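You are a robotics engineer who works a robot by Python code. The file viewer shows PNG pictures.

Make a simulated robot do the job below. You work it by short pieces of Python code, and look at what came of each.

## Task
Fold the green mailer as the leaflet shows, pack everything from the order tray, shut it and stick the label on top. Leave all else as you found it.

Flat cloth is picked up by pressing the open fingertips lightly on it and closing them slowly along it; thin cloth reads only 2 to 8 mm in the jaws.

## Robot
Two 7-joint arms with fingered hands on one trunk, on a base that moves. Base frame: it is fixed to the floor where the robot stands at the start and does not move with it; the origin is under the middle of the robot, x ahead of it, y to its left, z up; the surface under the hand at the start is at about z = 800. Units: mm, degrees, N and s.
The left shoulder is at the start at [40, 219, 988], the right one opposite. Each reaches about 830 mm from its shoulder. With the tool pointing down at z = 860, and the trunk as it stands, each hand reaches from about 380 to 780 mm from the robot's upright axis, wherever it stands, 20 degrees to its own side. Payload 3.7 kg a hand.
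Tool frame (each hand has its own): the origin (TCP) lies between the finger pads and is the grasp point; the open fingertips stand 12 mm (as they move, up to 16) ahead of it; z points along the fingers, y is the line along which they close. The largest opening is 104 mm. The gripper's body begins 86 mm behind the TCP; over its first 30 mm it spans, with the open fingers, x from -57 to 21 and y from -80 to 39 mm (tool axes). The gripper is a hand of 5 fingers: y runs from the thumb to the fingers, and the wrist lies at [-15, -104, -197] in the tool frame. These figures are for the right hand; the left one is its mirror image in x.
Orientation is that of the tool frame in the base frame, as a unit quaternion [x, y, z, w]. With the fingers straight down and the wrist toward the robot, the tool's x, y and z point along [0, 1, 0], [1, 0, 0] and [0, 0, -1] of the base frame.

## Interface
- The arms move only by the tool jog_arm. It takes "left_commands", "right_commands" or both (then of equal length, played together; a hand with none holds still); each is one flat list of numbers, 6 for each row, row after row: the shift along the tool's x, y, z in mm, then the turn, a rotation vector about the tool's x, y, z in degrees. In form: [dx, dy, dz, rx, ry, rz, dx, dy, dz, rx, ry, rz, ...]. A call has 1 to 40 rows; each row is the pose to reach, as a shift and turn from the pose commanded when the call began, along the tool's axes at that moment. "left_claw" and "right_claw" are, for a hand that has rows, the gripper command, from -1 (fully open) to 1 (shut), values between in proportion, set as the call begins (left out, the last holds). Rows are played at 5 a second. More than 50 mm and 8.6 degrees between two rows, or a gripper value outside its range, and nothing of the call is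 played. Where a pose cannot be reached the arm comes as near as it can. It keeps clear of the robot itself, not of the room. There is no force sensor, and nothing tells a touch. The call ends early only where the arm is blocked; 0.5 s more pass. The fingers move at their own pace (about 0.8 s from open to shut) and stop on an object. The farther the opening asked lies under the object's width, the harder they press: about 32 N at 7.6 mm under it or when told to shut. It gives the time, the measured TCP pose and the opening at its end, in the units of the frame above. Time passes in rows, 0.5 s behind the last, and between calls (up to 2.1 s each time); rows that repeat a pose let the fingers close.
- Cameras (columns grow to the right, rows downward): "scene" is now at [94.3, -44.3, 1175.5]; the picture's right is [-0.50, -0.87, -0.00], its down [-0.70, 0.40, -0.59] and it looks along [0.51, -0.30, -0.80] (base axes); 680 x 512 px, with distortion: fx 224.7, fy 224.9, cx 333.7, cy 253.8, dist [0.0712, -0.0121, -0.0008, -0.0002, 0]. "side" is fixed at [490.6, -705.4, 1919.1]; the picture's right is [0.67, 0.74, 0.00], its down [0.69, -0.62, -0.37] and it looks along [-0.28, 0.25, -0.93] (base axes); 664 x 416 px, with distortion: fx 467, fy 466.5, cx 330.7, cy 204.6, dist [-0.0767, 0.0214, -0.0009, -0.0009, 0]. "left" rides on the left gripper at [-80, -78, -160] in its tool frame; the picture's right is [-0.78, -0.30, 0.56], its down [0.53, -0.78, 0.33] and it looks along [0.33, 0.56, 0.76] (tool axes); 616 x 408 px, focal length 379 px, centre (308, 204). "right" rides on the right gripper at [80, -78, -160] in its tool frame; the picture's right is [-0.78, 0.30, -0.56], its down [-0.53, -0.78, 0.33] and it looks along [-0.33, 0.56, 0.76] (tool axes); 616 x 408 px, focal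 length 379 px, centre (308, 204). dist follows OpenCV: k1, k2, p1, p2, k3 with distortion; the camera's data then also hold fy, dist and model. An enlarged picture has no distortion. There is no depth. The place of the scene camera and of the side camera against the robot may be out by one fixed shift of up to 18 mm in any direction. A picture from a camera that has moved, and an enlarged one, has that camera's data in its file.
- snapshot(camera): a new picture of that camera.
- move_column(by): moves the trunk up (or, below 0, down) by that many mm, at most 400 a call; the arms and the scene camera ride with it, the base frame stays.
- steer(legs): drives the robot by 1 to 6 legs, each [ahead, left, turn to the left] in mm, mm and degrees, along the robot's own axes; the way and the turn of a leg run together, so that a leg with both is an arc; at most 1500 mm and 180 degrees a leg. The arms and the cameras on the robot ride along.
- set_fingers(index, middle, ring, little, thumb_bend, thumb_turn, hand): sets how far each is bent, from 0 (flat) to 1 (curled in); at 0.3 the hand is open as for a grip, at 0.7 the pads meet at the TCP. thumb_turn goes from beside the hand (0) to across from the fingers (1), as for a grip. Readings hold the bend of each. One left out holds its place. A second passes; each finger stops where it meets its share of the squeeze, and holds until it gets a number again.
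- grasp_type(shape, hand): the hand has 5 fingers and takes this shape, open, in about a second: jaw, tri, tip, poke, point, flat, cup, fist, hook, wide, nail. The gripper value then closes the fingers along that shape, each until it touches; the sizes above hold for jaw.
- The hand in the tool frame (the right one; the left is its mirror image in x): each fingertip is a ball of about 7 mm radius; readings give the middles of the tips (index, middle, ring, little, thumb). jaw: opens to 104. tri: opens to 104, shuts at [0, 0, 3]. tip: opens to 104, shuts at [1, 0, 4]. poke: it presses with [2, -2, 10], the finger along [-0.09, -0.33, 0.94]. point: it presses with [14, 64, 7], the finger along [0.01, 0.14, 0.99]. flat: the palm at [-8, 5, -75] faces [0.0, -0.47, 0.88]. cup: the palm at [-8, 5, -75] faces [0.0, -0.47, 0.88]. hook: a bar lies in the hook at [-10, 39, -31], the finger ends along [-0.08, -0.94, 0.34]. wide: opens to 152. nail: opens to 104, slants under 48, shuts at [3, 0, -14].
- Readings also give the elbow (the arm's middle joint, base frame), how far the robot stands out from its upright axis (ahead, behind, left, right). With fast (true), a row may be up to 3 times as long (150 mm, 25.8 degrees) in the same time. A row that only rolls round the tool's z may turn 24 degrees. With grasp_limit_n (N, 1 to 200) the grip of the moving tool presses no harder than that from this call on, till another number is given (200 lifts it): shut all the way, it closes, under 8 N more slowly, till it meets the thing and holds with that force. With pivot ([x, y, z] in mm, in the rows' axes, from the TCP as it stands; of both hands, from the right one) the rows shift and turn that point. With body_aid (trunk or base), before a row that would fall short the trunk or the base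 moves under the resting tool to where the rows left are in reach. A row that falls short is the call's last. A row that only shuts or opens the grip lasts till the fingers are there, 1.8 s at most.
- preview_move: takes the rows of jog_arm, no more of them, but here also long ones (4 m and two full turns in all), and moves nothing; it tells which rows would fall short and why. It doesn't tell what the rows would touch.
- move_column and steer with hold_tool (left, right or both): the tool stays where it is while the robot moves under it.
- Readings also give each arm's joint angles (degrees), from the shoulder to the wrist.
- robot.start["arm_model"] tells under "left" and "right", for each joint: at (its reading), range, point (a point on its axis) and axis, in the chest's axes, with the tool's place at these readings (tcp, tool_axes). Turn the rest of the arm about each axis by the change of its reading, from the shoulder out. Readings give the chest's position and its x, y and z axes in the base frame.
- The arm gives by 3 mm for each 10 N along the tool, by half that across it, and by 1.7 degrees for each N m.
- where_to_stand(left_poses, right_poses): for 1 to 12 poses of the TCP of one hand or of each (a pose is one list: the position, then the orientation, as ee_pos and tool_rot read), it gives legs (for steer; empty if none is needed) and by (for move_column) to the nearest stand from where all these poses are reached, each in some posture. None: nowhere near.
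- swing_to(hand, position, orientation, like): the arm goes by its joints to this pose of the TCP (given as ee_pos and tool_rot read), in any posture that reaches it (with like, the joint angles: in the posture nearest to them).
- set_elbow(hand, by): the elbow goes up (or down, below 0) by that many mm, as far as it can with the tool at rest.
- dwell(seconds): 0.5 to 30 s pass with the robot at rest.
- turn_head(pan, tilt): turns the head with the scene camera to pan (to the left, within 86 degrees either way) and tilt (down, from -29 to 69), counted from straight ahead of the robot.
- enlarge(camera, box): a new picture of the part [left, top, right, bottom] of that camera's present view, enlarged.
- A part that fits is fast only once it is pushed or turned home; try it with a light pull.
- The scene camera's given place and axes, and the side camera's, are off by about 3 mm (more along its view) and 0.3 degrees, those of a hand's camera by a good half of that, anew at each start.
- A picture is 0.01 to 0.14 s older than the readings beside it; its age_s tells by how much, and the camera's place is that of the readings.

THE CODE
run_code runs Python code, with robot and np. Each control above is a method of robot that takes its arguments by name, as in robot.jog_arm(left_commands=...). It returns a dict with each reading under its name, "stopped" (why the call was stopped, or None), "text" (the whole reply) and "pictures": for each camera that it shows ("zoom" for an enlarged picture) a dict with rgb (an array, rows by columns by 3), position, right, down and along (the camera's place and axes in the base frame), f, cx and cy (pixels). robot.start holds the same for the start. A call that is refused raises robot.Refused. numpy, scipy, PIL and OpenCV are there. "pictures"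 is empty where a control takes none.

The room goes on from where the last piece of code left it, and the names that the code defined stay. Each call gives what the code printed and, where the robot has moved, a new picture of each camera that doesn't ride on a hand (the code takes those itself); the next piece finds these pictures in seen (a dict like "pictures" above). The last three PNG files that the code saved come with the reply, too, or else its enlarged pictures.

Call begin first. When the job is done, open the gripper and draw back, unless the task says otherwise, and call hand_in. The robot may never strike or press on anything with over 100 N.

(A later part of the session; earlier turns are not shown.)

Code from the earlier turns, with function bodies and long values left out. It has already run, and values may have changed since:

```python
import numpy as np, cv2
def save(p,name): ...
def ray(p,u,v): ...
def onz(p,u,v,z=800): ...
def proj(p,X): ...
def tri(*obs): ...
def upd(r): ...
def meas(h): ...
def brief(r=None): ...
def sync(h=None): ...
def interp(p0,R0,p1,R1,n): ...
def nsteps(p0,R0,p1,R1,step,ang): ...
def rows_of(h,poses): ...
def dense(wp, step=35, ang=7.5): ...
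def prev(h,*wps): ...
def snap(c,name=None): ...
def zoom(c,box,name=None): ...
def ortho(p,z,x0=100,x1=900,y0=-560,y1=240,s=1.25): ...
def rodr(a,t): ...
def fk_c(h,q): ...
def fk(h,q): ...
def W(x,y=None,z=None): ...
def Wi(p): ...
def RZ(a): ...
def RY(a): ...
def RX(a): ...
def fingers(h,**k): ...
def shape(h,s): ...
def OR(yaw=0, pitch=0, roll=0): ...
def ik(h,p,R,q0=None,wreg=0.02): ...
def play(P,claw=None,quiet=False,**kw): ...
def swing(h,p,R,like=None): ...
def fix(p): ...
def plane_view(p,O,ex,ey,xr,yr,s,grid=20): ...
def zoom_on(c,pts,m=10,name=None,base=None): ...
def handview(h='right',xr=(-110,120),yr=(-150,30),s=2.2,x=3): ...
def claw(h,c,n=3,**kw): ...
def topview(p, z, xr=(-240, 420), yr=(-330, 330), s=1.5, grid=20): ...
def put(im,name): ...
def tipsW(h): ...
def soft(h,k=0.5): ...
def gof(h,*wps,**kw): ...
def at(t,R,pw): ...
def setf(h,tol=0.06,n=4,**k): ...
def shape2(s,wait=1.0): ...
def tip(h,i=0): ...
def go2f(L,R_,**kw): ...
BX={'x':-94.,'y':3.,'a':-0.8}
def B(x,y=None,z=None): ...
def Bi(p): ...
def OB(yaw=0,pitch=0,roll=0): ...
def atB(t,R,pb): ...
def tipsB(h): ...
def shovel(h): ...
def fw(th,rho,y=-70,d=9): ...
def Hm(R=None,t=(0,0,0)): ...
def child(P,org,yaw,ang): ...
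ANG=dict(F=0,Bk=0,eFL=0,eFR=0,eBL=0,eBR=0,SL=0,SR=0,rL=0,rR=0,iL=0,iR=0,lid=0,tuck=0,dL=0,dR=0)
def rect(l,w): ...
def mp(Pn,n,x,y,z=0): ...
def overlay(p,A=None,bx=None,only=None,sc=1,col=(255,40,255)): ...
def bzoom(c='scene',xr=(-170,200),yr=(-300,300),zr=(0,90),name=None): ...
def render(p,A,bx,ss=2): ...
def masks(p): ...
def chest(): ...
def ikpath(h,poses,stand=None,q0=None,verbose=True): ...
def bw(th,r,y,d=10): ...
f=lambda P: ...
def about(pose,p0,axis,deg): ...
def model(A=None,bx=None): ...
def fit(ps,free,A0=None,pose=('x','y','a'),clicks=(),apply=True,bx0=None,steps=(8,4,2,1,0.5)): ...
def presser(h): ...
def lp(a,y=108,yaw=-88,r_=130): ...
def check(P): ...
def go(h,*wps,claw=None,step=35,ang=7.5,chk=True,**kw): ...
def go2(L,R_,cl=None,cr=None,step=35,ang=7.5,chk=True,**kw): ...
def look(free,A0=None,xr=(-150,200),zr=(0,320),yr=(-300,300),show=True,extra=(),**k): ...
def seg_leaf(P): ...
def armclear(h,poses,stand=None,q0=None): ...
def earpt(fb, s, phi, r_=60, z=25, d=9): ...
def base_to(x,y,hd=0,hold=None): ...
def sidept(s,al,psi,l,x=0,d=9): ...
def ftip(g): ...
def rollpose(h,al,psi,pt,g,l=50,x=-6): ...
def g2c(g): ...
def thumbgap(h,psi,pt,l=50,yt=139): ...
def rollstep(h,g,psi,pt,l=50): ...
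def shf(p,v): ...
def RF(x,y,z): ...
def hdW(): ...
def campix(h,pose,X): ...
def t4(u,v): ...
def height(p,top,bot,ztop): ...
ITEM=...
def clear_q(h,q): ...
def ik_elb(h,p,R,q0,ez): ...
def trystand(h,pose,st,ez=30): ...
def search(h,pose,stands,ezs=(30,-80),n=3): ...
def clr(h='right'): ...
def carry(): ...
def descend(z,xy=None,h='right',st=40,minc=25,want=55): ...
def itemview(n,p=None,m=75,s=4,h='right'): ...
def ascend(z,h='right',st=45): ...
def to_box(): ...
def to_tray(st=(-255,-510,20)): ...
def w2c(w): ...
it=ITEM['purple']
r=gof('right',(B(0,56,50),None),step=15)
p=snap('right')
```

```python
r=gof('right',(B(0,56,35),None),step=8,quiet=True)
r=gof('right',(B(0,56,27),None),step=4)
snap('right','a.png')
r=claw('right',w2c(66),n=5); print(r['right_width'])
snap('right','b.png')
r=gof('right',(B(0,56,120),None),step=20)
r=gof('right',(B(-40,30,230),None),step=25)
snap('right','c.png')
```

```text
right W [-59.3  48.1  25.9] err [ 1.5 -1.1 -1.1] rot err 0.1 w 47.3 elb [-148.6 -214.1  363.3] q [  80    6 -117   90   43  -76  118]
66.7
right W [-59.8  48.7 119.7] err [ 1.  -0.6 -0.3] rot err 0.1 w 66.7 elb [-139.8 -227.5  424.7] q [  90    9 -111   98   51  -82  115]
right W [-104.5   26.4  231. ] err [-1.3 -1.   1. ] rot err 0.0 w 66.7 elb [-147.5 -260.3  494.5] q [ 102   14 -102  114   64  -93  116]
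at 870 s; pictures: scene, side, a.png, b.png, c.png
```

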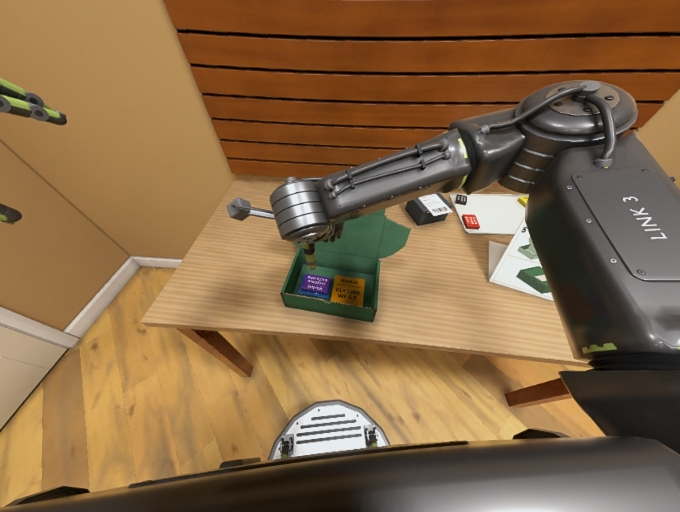

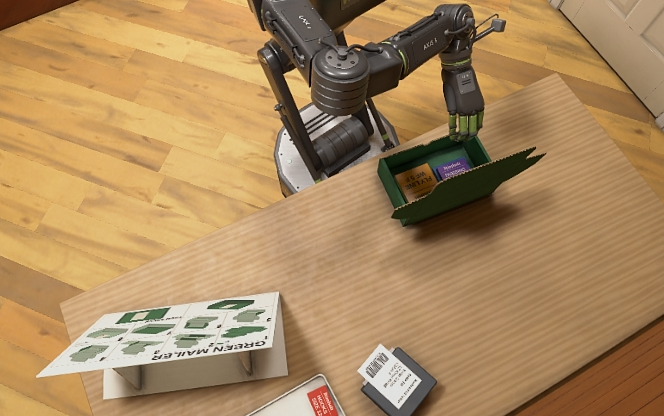

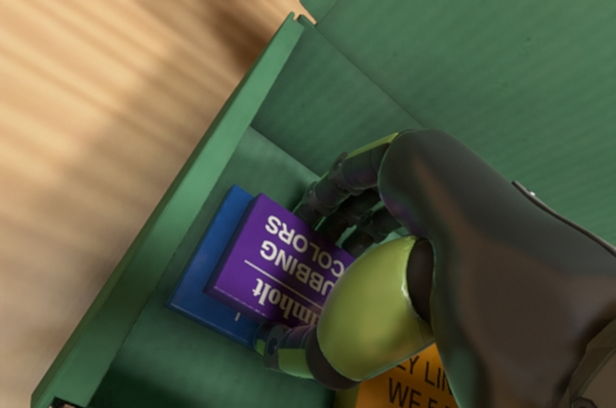

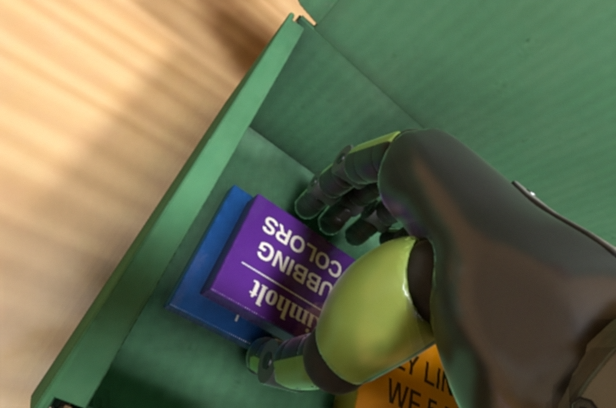

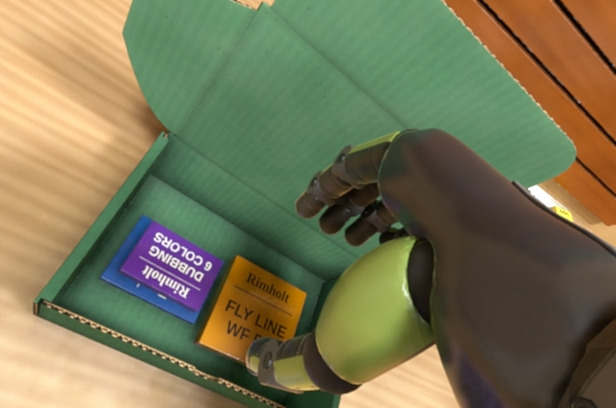

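```python
to_tray((-255,-570,24))
it=ITEM['yellow']
r=gof('right',(W(it['c'][0]-25,it['c'][1]+10,340),OR(it['yaw'],0)),claw=w2c(64),step=25); clr()
descend(130,xy=(it['c'][0]-4,it['c'][1]),st=60)
p=snap('right','a.png'); put(itemview('yellow',p),'b.png'); put(topview(p,10,(380,530),(-850,-700),5,10),'c.png')
```

```text
right W [-103.6   28.2  382.2] err [ 0.2  1.3 -2.8] rot err 0.0 w 66.7 elb [-171.3 -268.7  565.5] q [ 116   15  -88  106   80 -101  103]
right W [ -66.5 -165.1  400.2] err [-1.   0.4  1.4] rot err 0.3 w 66.7 elb [-248.9 -480.6  502.7] q [113  58 -82 119  85 -85  53]
base W [-257.1 -570.8] 24.3 None []
  leaflet clearance 149 (upper) elbow [ 133. -915.  503.] wrist [ 148. -638.  598.]
right W [ 393.4 -770.4  342.2] err [-0.6 -0.4  2.2] rot err 0.4 w 64.8 elb [  83.8 -993.7  451.9] q [103  76 -85  95  76 -75  31]
  leaflet clearance 125 (upper) elbow [  81. -991.  453.] wrist [ 294. -809.  541.]
  leaflet clearance 117 (upper) elbow [  81. -992.  439.] wrist [ 315. -819.  479.]
  leaflet clearance 109 (upper) elbow [  80. -993.  428.] wrist [ 316. -819.  421.]
  leaflet clearance 104 (upper) elbow [  85. -988.  420.] wrist [ 317. -819.  362.]
  leaflet clearance 98 (upper) elbow [  89. -985.  412.] wrist [ 317. -820.  329.]
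at [ 416.1 -781.2  129.9] [ 82.  74. -99.  90.  64. -42.  40.]
at 887 s; pictures: scene, side, a.png, b.png, c.png
```

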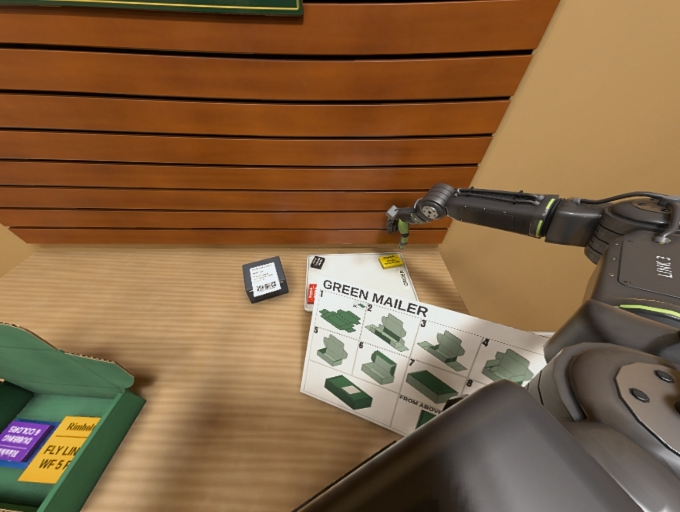

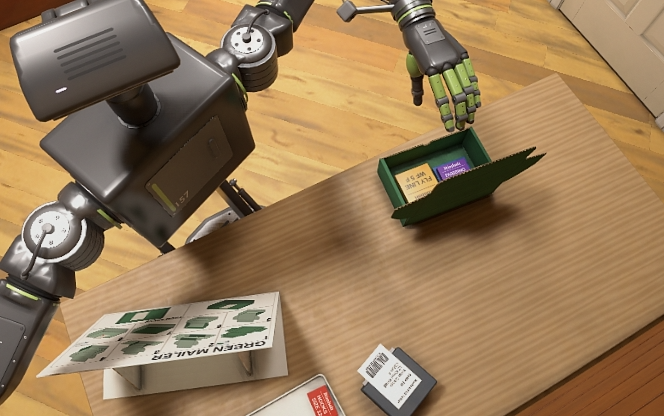

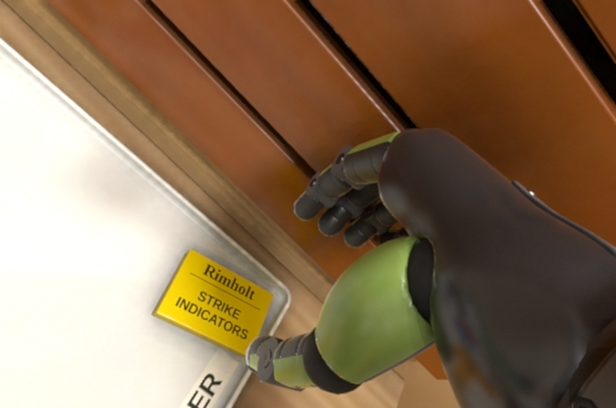

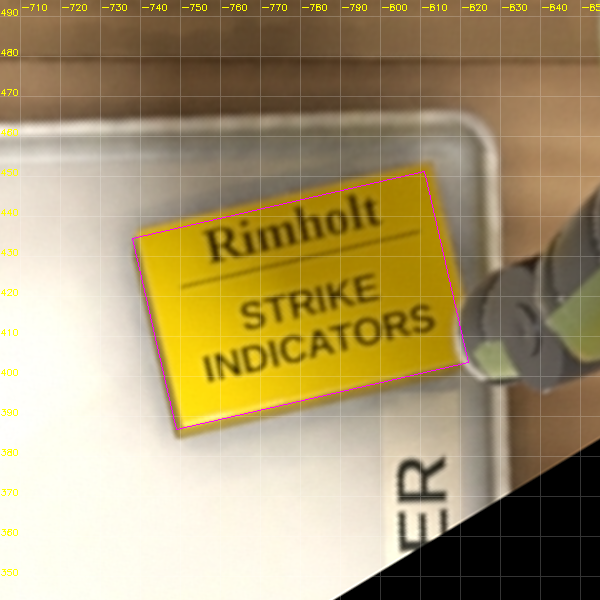

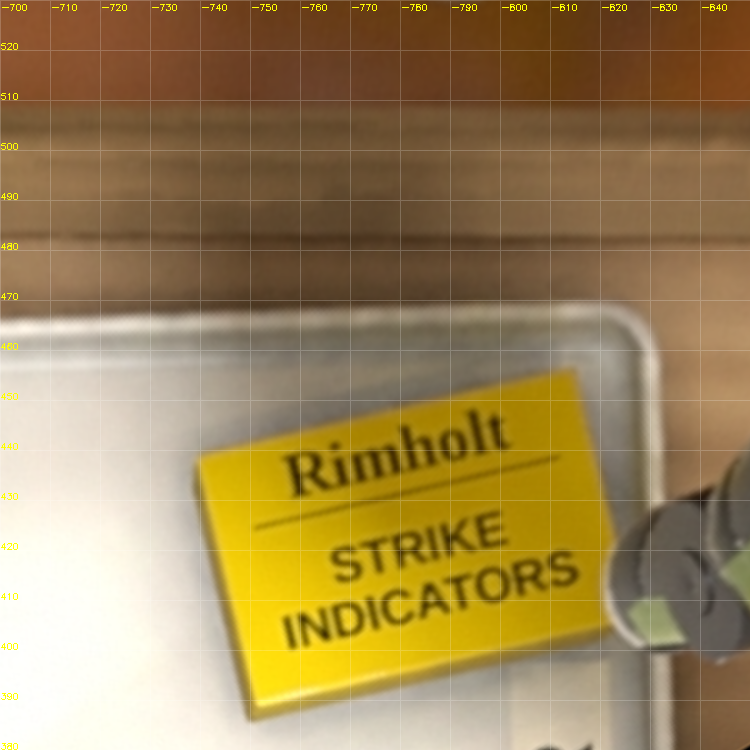

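```python
shape('right','tri')
r=claw('right',w2c(60),n=6); print(r['right_width']); print(r['right_fingertips'] if 'right_fingertips' in r else [k for k in r.keys()])
ITEM['yellow']['c']=(420,-780)
u=np.array([np.cos(np.radians(13)),np.sin(np.radians(13))]); v=np.array([-u[1],u[0]])
cy=np.array(ITEM['yellow']['c'])+8*v-1.5*u; print(cy)
descend(42,xy=cy,st=50)
p=snap('right','a.png'); put(itemview('yellow',p),'b.png'); print(tipsW('right'))
```

```text
59.7
[[8.6, 37.1, 4.2], [-9.0, 37.2, 3.8], [-25.2, -7.4, -54.8], [-35.8, -7.5, -62.4], [0.0, -37.2, 2.7]]
[ 416.7 -772.5]
  leaflet clearance 88 (upper) elbow [ 101. -971.  396.] wrist [ 318. -811.  280.]
  leaflet clearance 78 (upper) elbow [ 107. -961.  382.] wrist [ 318. -811.  242.]
at [ 416.9 -773.    42.3] [  71.   68. -100.   82.   55.  -32.   49.]
[[ 451.1 -756.3   38. ]
 [ 455.1 -773.4   38.3]
 [ 415.6 -799.4   97. ]
 [ 417.9 -809.8  104.6]
 [ 380.6 -781.3   39.8]]
at 892 s; pictures: scene, side, a.png, b.png
```

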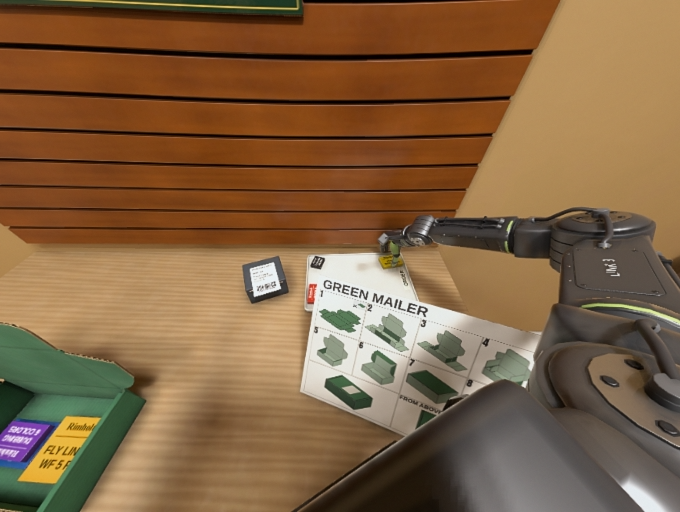

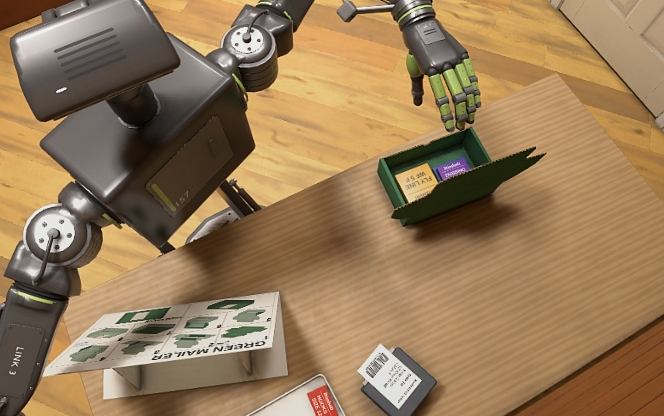

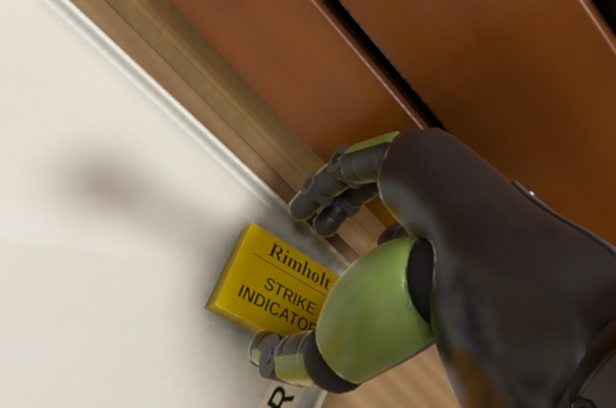

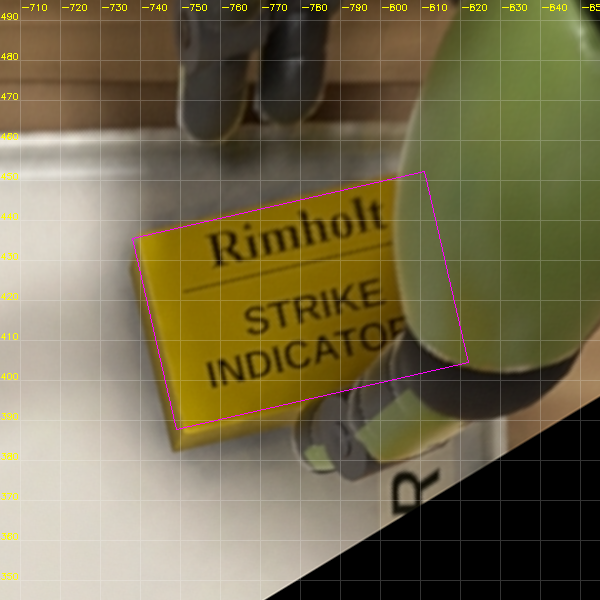

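```python
r=gof('right',(W(cy[0]-0.5,cy[1],24),None),step=8,quiet=True)
r=gof('right',(W(cy[0]-0.5,cy[1],16),None),step=4); print(tipsW('right'))
snap('right','a.png')
r=claw('right',1,n=6,grasp_limit_n=12); print(r['right_width'],tipsW('right'))
r=gof('right',(W(cy[0]-3,cy[1],48),None),step=8); print(r['right_width'])
snap('right','b.png')
```

```text
right W [ 417.  -772.8   17.5] err [ 0.8 -0.3  1.5] rot err 0.1 w 59.5 elb [ 112.8 -952.5  374.2] q [  70   66 -103   78   54  -28   52]
[[ 451.3 -756.1   13.2]
 [ 454.  -774.    13. ]
 [ 415.7 -799.3   72.2]
 [ 418.  -809.7   79.7]
 [ 380.8 -781.2   14.9]]
43.4 [[ 443.9 -757.9   10.9]
 [ 447.8 -774.8   11.2]
 [ 418.1 -799.2   79.5]
 [ 421.1 -810.4   84.6]
 [ 387.4 -779.4   12.3]]
right W [ 414.6 -771.5   49.4] err [0.9 1.  1.4] rot err 0.1 w 43.4 elb [ 108.8 -967.8  386.8] q [  73   69 -102   83   56  -32   50]
43.4
at 897 s; pictures: scene, side, a.png, b.png
```

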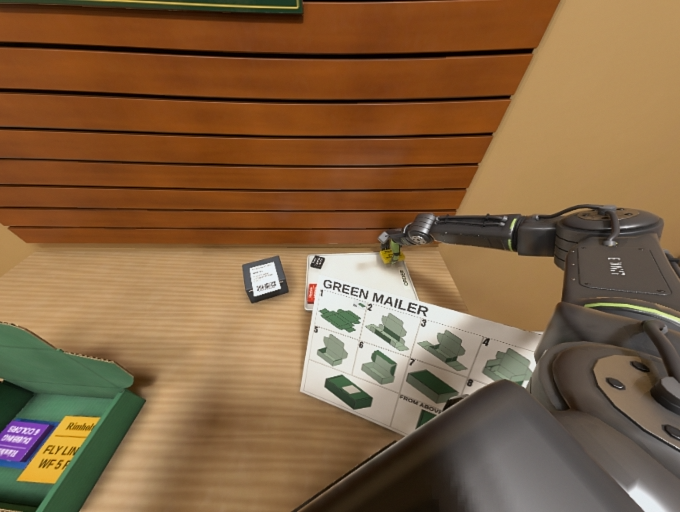

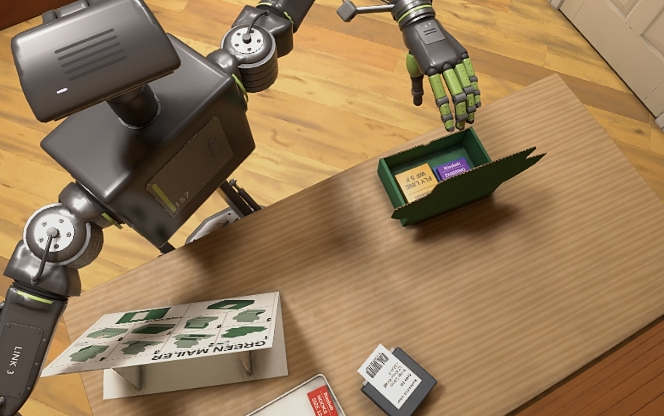

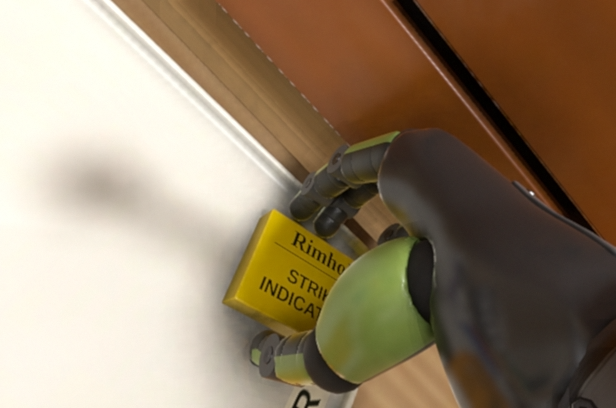

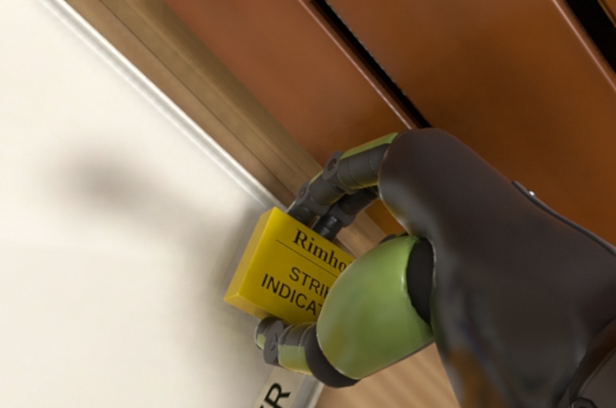

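```python
r=gof('right',(W(385,-760,120),None),step=20); clr()
ascend(385,st=90)
to_box()
r=gof('right',(B(-30,56,370),OB(3,0)),step=25)
r=gof('right',(B(-15,58,200),OB(1,0)),step=25)
r=gof('right',(B(0,60,110),OB(0,0)),step=20)
r=gof('right',(B(0,61,55),None),step=15)
p=snap('right'); put(overlay(p,ANG,BX),'b.png')
```

```text
right W [ 385.6 -760.5  120.7] err [ 0.6 -0.5  0.7] rot err 0.1 w 43.5 elb [  83.8 -986.2  407. ] q [ 79  76 -97  98  56 -44  50]
  leaflet clearance 95 (upper) elbow [  83. -988.  408.] wrist [ 287. -797.  320.]
  leaflet clearance 109 (upper) elbow [  72. -998.  428.] wrist [ 286. -797.  408.]
  leaflet clearance 119 (upper) elbow [  76. -994.  441.] wrist [ 285. -795.  498.]
  leaflet clearance 131 (upper) elbow [  90. -981.  463.] wrist [ 284. -796.  582.]
w 43.2
right W [ 230.1 -571.5  395.5] err [ 1.1 -0.7 -2.9] rot err 0.3 w 42.8 elb [ 132.7 -921.   497. ] q [112  58 -81 119  84 -86  52]
  leaflet clearance 145 (upper) elbow [ 133. -917.  497.] wrist [ 150. -640.  593.]
base W [-519.   -55.9] 9.6 None []
w 43.1
right W [-92.   52.9 368.8] err [-1.4  0.7 -1.2] rot err 0.3 w 43.1 elb [-149.7 -250.1  552.1] q [ 113    9  -88  102   78 -100  102]
right W [-74.5  52.3 198.5] err [ 1.1 -0.4 -1.5] rot err 0.3 w 43.7 elb [-128.3 -233.5  463.4] q [  98    8 -103  104   60  -91  114]
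right W [-61.4  52.3 111.3] err [-1.  -0.9  1.3] rot err 0.4 w 43.7 elb [-128.6 -223.9  413. ] q [  88    6 -110   97   50  -84  116]
right W [-62.   55.3  55.1] err [-1.7  1.1  0.1] rot err 0.2 w 43.7 elb [-130.7 -214.2  375.9] q [  81    3 -114   91   44  -80  118]
at 920 s; pictures: scene, side, b.png
```

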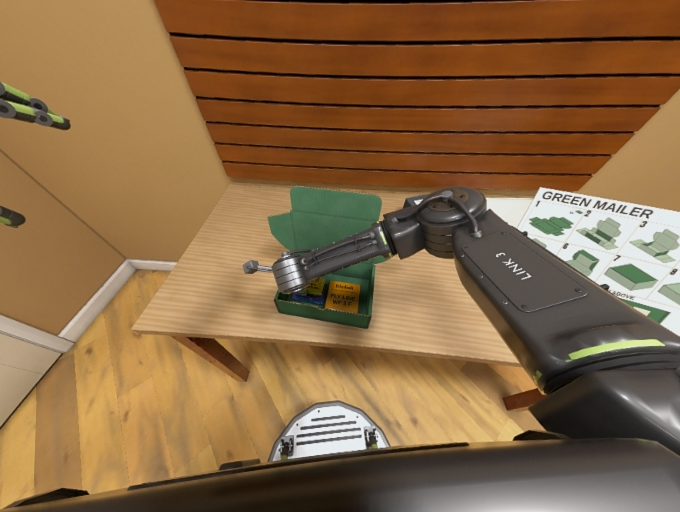

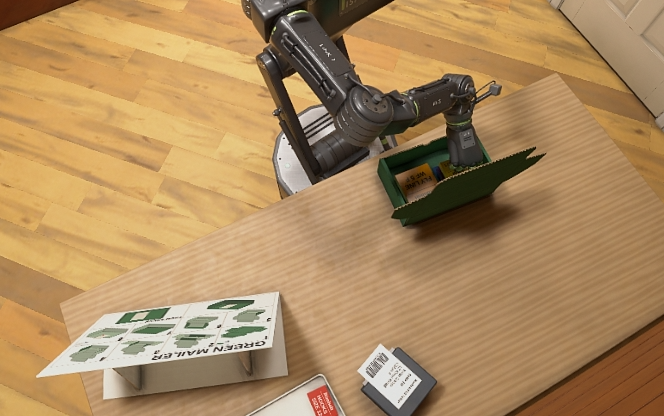

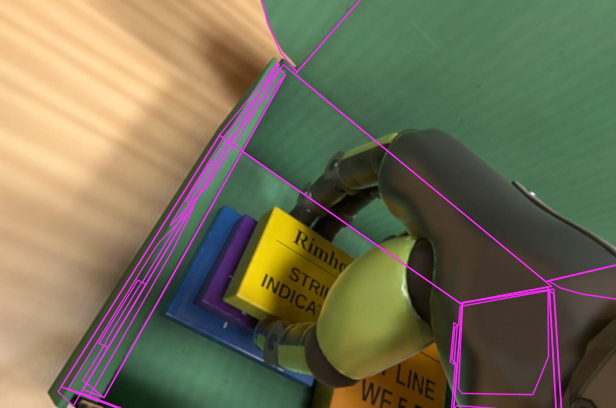

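```python
r=gof('right',(B(0,61,46),None),step=6,quiet=True)
r=gof('right',(B(0,61,40),None),step=3)
snap('right','a.png')
r=claw('right',w2c(64),n=5); print(r['right_width'])
snap('right','b.png')
r=gof('right',(B(0,58,120),None),step=20)
r=gof('right',(B(-40,30,230),None),step=25)
snap('right','c.png')
stands=[(-255,y,hd,430) for y in (-380,-440,-510) for hd in (10,20,32)]
for yw in (-18,69): 
    print(yw); search('right',(W(417,-513.5,15),OR(yw,0)),stands)
```

```text
right W [-59.2  52.1  39.4] err [ 1.1 -2.1 -0.6] rot err 0.0 w 43.3 elb [-135.1 -216.4  364.3] q [  80    3 -115   89   43  -79  118]
64.9
right W [-62.4  51.1 120.2] err [-1.8 -0.1  0.2] rot err 0.0 w 64.9 elb [-129.1 -229.3  418.2] q [  88    6 -110   98   51  -85  116]
right W [-103.9   28.7  226.6] err [-0.6  1.2 -3.4] rot err 0.1 w 64.9 elb [-128.9 -257.5  478.2] q [  99   11 -100  113   63  -96  117]
-18
    (88, 'fore', (-255, -510, 32, 430), [93, 33, -143, 76, 58, -49, 120], [211.0, -667.0, 428.0])
    (86, 'fore', (-255, -440, 32, 430), [94, 44, -143, 82, 50, -48, 120], [206.0, -660.0, 431.0])
    (80, 'fore', (-255, -380, 32, 430), [94, 54, -143, 85, 45, -46, 117], [193.0, -650.0, 431.0])
69
    (89, 'upper', (-255, -510, 32, 430), [84, 47, -130, 60, 160, -25, -71], [201.0, -743.0, 394.0])
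    (85, 'upper', (-255, -440, 32, 430), [82, 56, -127, 61, 160, -29, -78], [187.0, -719.0, 393.0])
    (79, 'upper', (-255, -380, 32, 430), [79, 62, -123, 59, 160, -34, -84], [172.0, -691.0, 389.0])
at 926 s; pictures: scene, side, a.png, b.png, c.png
```

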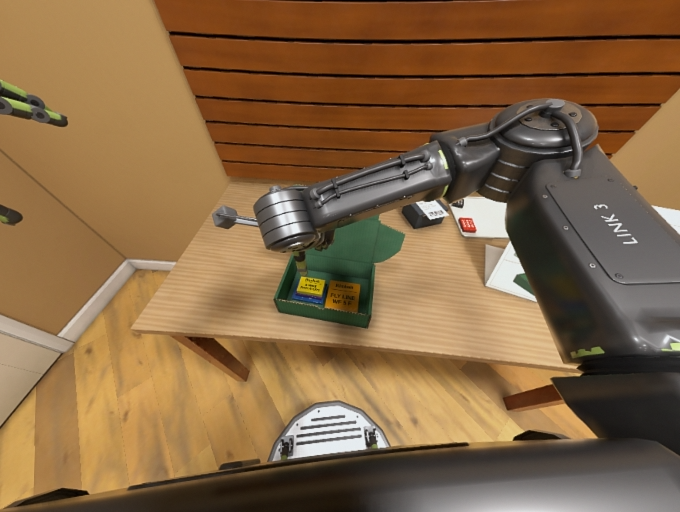

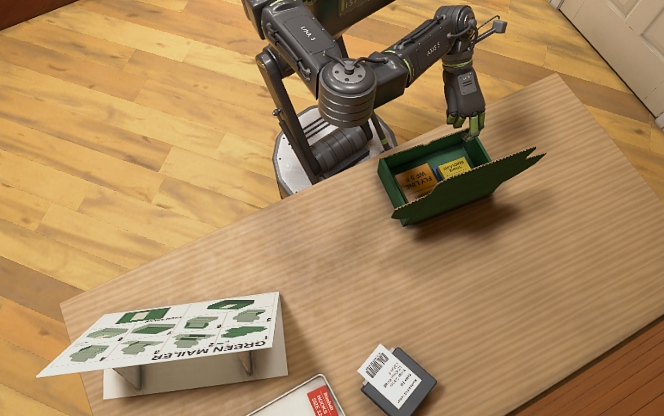

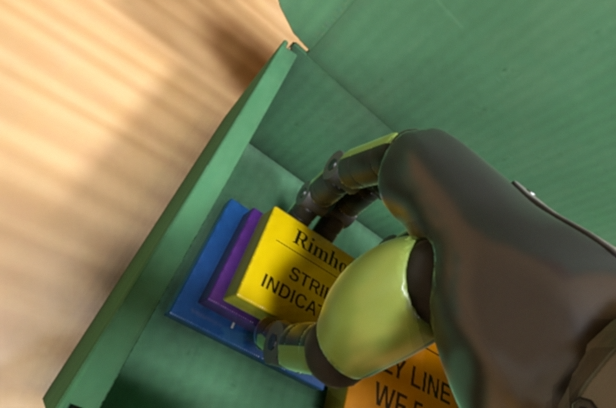

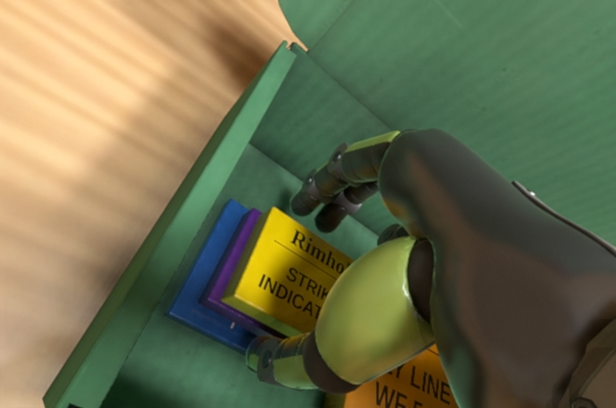

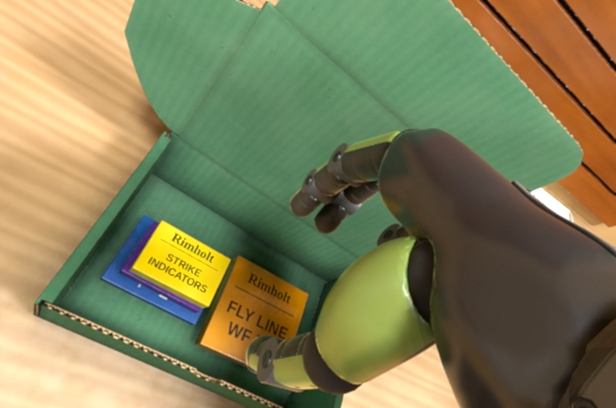

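```python
to_tray((-255,-490,28))
it=ITEM['black']
r=gof('right',(W(it['c'][0]-30,it['c'][1]-10,330),OR(it['yaw']+8,0)),claw=w2c(58),step=25); clr()
r=gof('right',(W(it['c'][0]-8,it['c'][1],220),OR(it['yaw'],0)),step=25); clr()
descend(110,xy=(it['c'][0]-2,it['c'][1]),st=60)
p=snap('right','a.png'); put(itemview('black',p,m=60,s=6),'b.png'); put(topview(p,10,(380,500),(-570,-450),6,10),'c.png')
```

```text
right W [-106.    28.6  388. ] err [-2.5  0.6  3. ] rot err 0.1 w 64.9 elb [-162.3 -266.3  583.4] q [120  12 -90 105  84 -99 106]
right W [ -49.6 -181.8  400.1] err [ 0.3 -1.  -0.6] rot err 0.2 w 64.9 elb [-240.4 -494.5  509.8] q [116  58 -86 119  86 -83  52]
base W [-255.  -491.8] 28.0 None []
  leaflet clearance 161 (upper) elbow [ 150. -818.  515.] wrist [ 155. -537.  601.]
right W [ 386.2 -523.6  332.1] err [-0.8 -0.1  2.1] rot err 0.3 w 58.4 elb [ 172.5 -793.2  493. ] q [108  54 -96  97  65 -90  79]
  leaflet clearance 148 (upper) elbow [ 170. -788.  493.] wrist [ 280. -519.  531.]
right W [ 410.8 -512.   219.1] err [ 1.8  1.5 -0.9] rot err 0.2 w 58.4 elb [ 187.6 -758.4  449.9] q [  96   49 -101   92   56  -84   93]
  leaflet clearance 124 (upper) elbow [ 187. -759.  451.] wrist [ 304. -492.  417.]
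  leaflet clearance 110 (upper) elbow [ 190. -753.  428.] wrist [ 310. -494.  359.]
  leaflet clearance 98 (upper) elbow [ 191. -743.  410.] wrist [ 307. -492.  310.]
  leaflet clearance 98 (upper) elbow [ 191. -744.  410.] wrist [ 308. -494.  311.]
at [ 413.8 -511.7  111.6] [  86.   46. -107.   86.   49.  -73.  100.]
at 941 s; pictures: scene, side, a.png, b.png, c.png
```

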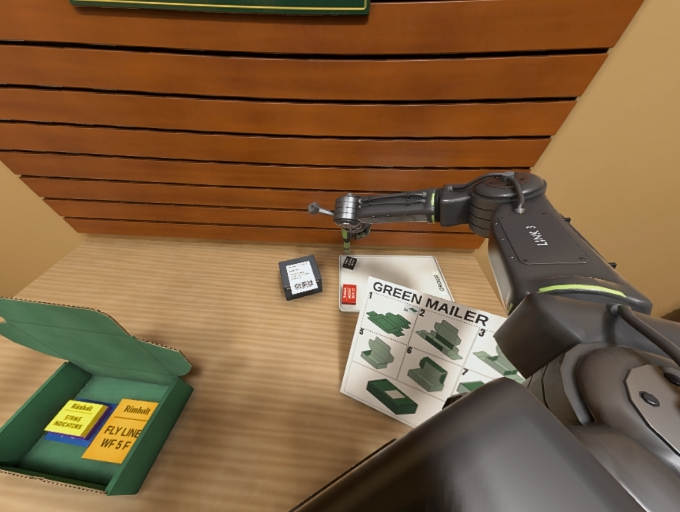

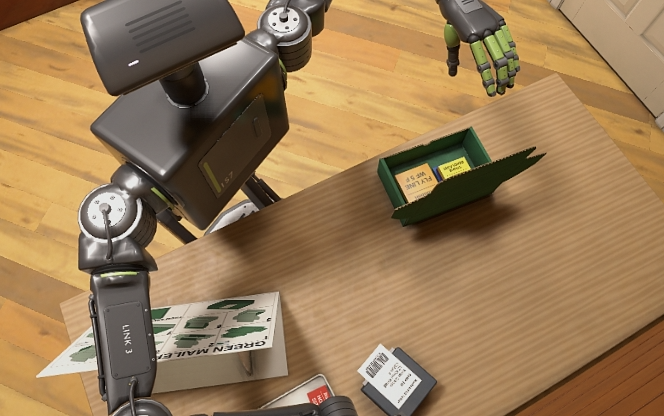

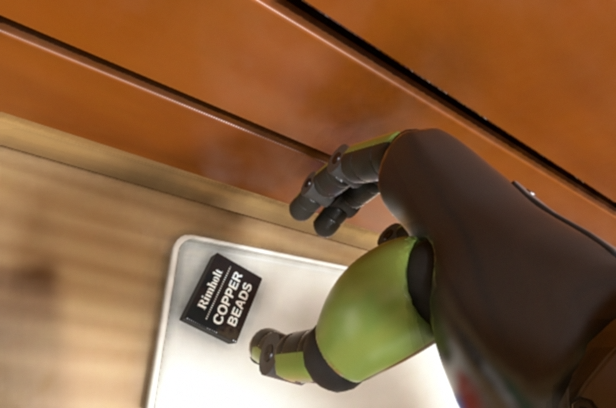

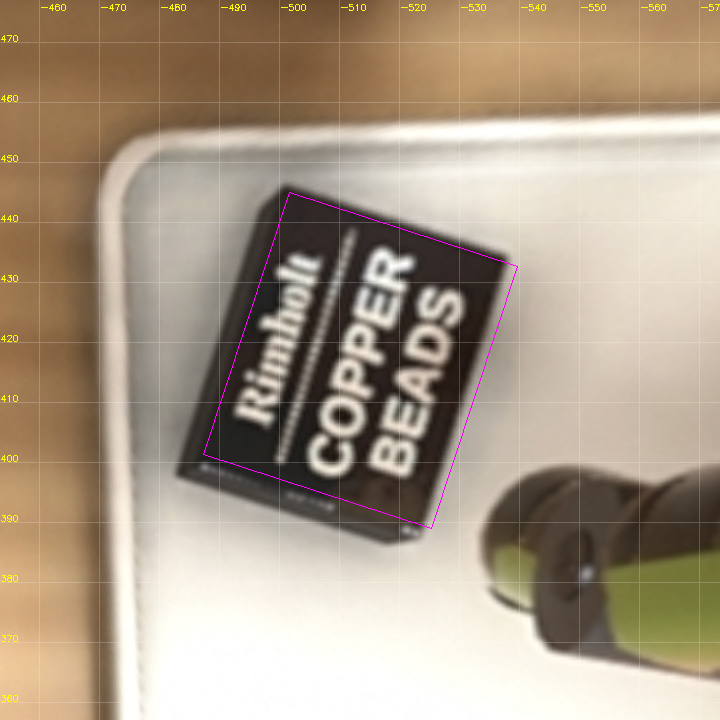

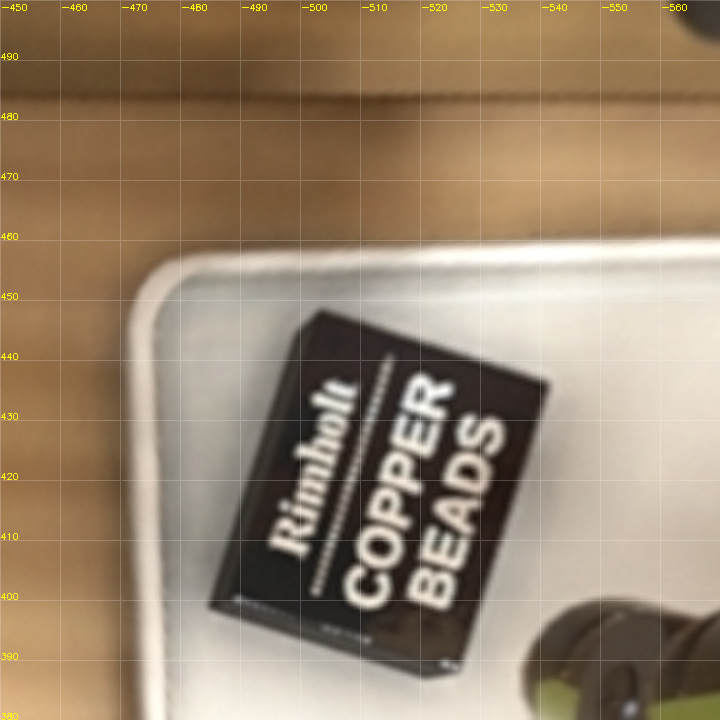

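```python
ITEM['black']['c']=(417.1,-512); ITEM['black']['w']=47.5
a=np.radians(-18); u=np.array([np.cos(a),np.sin(a)]); v=np.array([-u[1],u[0]])
r=claw('right',w2c(64),n=4); print(r['right_width'])
ck=np.array(ITEM['black']['c'])-5*v-5.5*u; print(ck)
descend(38,xy=ck,st=40)
p=snap('right'); put(itemview('black',p,m=60,s=6),'a.png'); print(tipsW('right'))
```

```text
63.8
[ 410.3 -515.1]
  leaflet clearance 83 (upper) elbow [ 190. -739.  389.] wrist [ 304. -496.  270.]
  leaflet clearance 73 (upper) elbow [ 191. -728.  374.] wrist [ 305. -495.  236.]
at [ 411.  -514.4   38. ] [  78.   42. -108.   80.   44.  -66.  105.]
[[ 450.8 -517.9   34.4]
 [ 445.9 -535.2   34.2]
 [ 396.1 -535.6   93.4]
 [ 391.8 -546.8  100.1]
 [ 373.  -502.7   35. ]]
at 945 s; pictures: scene, side, a.png
```

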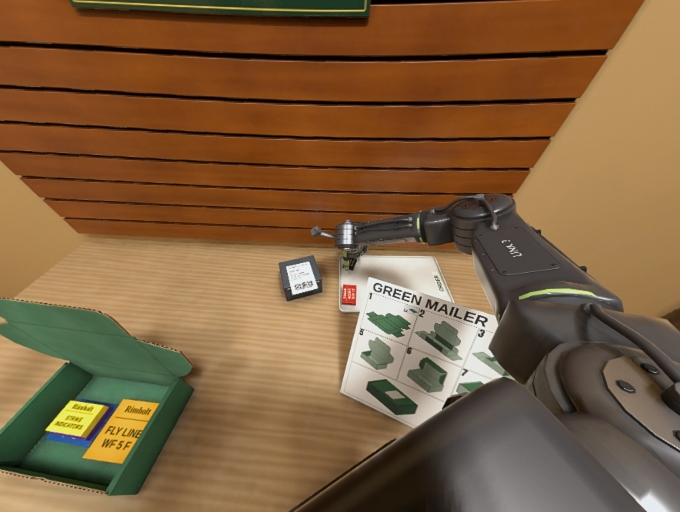

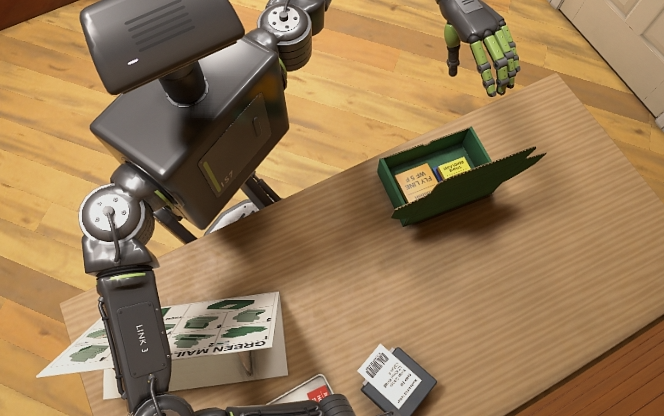

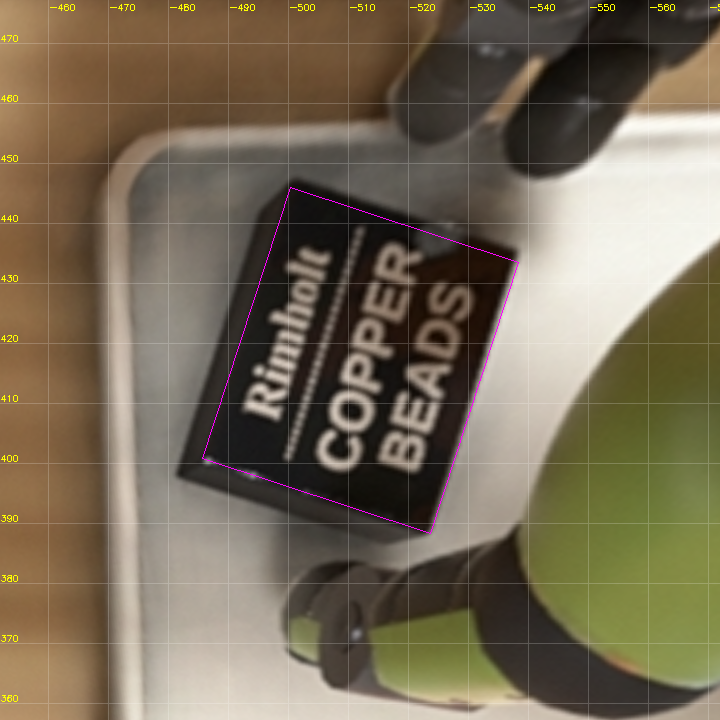

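```python
k0=ck+0.7*u
r=gof('right',(W(*k0,27),None),step=6,quiet=True)
r=gof('right',(W(*k0,19),None),step=4); print(tipsW('right')[[0,1,4]])
k1=ck-7*u
r=gof('right',(W(*(ck-3*u),18),None),(W(*k1,15.5),None),step=3); print(tipsW('right')[[0,1,4]])
snap('right','a.png')
r=claw('right',1,n=6,grasp_limit_n=12); print(r['right_width'],tipsW('right')[[0,1,4]])
r=gof('right',(W(*k1,48),None),step=8); print(r['right_width'])
snap('right','b.png')
```

```text
right W [ 411.8 -514.6   22. ] err [0.8 0.6 3. ] rot err 0.7 w 63.2 elb [ 189.6 -724.1  360.5] q [  76   41 -108   77   42  -64  106]
[[ 450.6 -518.8   18.7]
 [ 446.6 -535.6   18.6]
 [ 373.8 -502.7   18.6]]
right W [ 406.6 -513.5   22.2] err [ 2.9 -0.6  6.7] rot err 1.3 w 66.3 elb [ 188.2 -726.2  361. ] q [  75   41 -108   79   40  -66  108]
[[ 450.  -519.8   19.3]
 [ 441.5 -534.6   19.5]
 [ 368.8 -501.5   18.1]]
44.6 [[ 435.9 -515.4   13. ]
 [ 428.1 -529.7   13.4]
 [ 376.9 -504.2   14.1]]
right W [ 402.9 -514.4   44.3] err [-0.8 -1.5 -3.7] rot err 1.0 w 44.4 elb [ 189. -735.  373.] q [  78   43 -107   82   43  -68  105]
44.4
at 951 s; pictures: scene, side, a.png, b.png
```

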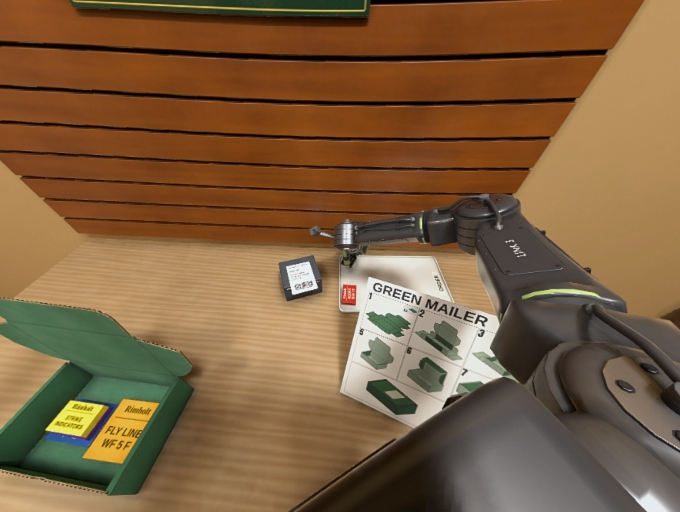

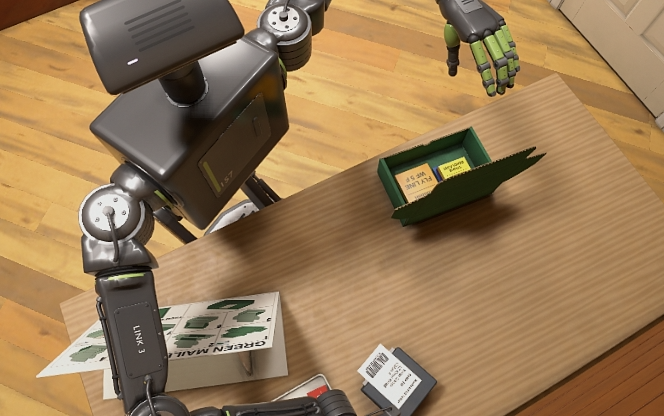

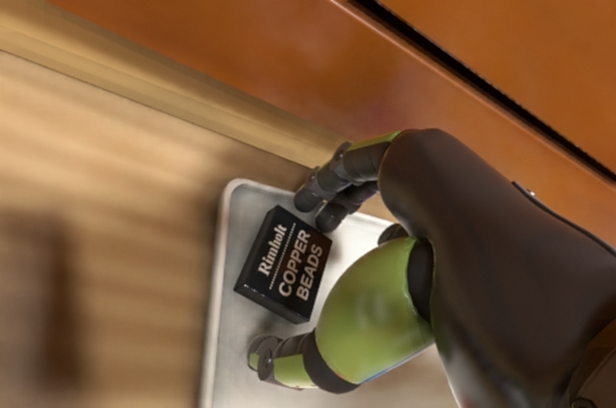

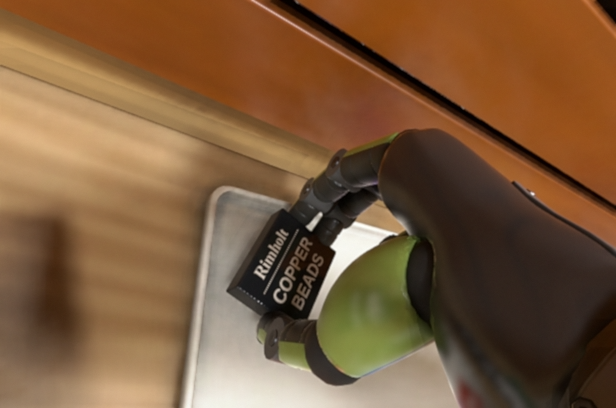

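```python
r=gof('right',(W(385,-520,130),None),step=20); clr()
snap('right','a.png')
r=gof('right',(W(370,-530,250),OR(-5,0)),step=20); clr()
ascend(385,st=70)
to_box()
r=gof('right',(B(-30,-24,370),OB(3,0)),step=25)
r=gof('right',(B(-15,-24,200),OB(1,0)),step=25)
r=gof('right',(B(-2,-24,110),OB(0,0)),step=20)
r=gof('right',(B(-2,-24,58),None),step=15)
p=snap('right'); put(overlay(p,ANG,BX),'b.png')
```

```text
right W [ 384.7 -521.3  126.2] err [-0.3 -1.3 -3.8] rot err 0.5 w 44.4 elb [ 186.9 -765.6  413.1] q [  87   49 -106   95   48  -77  103]
  leaflet clearance 96 (fore) elbow [ 186. -764.  418.] wrist [ 279. -501.  326.]
right W [ 371.3 -528.4  249.1] err [ 1.3  1.6 -0.9] rot err 0.3 w 44.0 elb [ 164.7 -811.2  462.4] q [ 101   58 -101  105   58  -81   83]
  leaflet clearance 130 (upper) elbow [ 166. -809.  461.] wrist [ 265. -533.  448.]
  leaflet clearance 145 (upper) elbow [ 162. -806.  488.] wrist [ 265. -533.  519.]
  leaflet clearance 156 (upper) elbow [ 160. -798.  509.] wrist [ 264. -534.  585.]
w 44.0
right W [ 230.6 -460.8  399.2] err [1.4 0.6 1.6] rot err 0.1 w 44.0 elb [ 154.4 -817.6  514.4] q [116  58 -86 119  85 -83  53]
  leaflet clearance 159 (upper) elbow [ 149. -818.  512.] wrist [ 154. -536.  596.]
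base W [-516.8  -59.8] 9.7 None []
w 42.6
right W [-97.3 -26.6 370.7] err [1.5 0.7 0.7] rot err 0.3 w 42.1 elb [-159.5 -331.7  564.6] q [117  24 -90 116  81 -98 103]
right W [-85.  -28.2 199.4] err [-1.1  0.6 -0.6] rot err 0.4 w 42.3 elb [-128.4 -312.   481.5] q [ 100   21 -107  120   58  -89  117]
right W [-71.1 -28.7 110.1] err [-0.2  1.5  0.1] rot err 0.3 w 42.3 elb [-125.3 -300.   425.5] q [  91   19 -115  113   46  -84  120]
right W [-68.6 -31.7  58.7] err [ 2.4 -1.5  0.7] rot err 0.2 w 42.3 elb [-127.5 -294.5  392. ] q [  84   18 -118  108   39  -81  123]
at 971 s; pictures: scene, side, a.png, b.png
```

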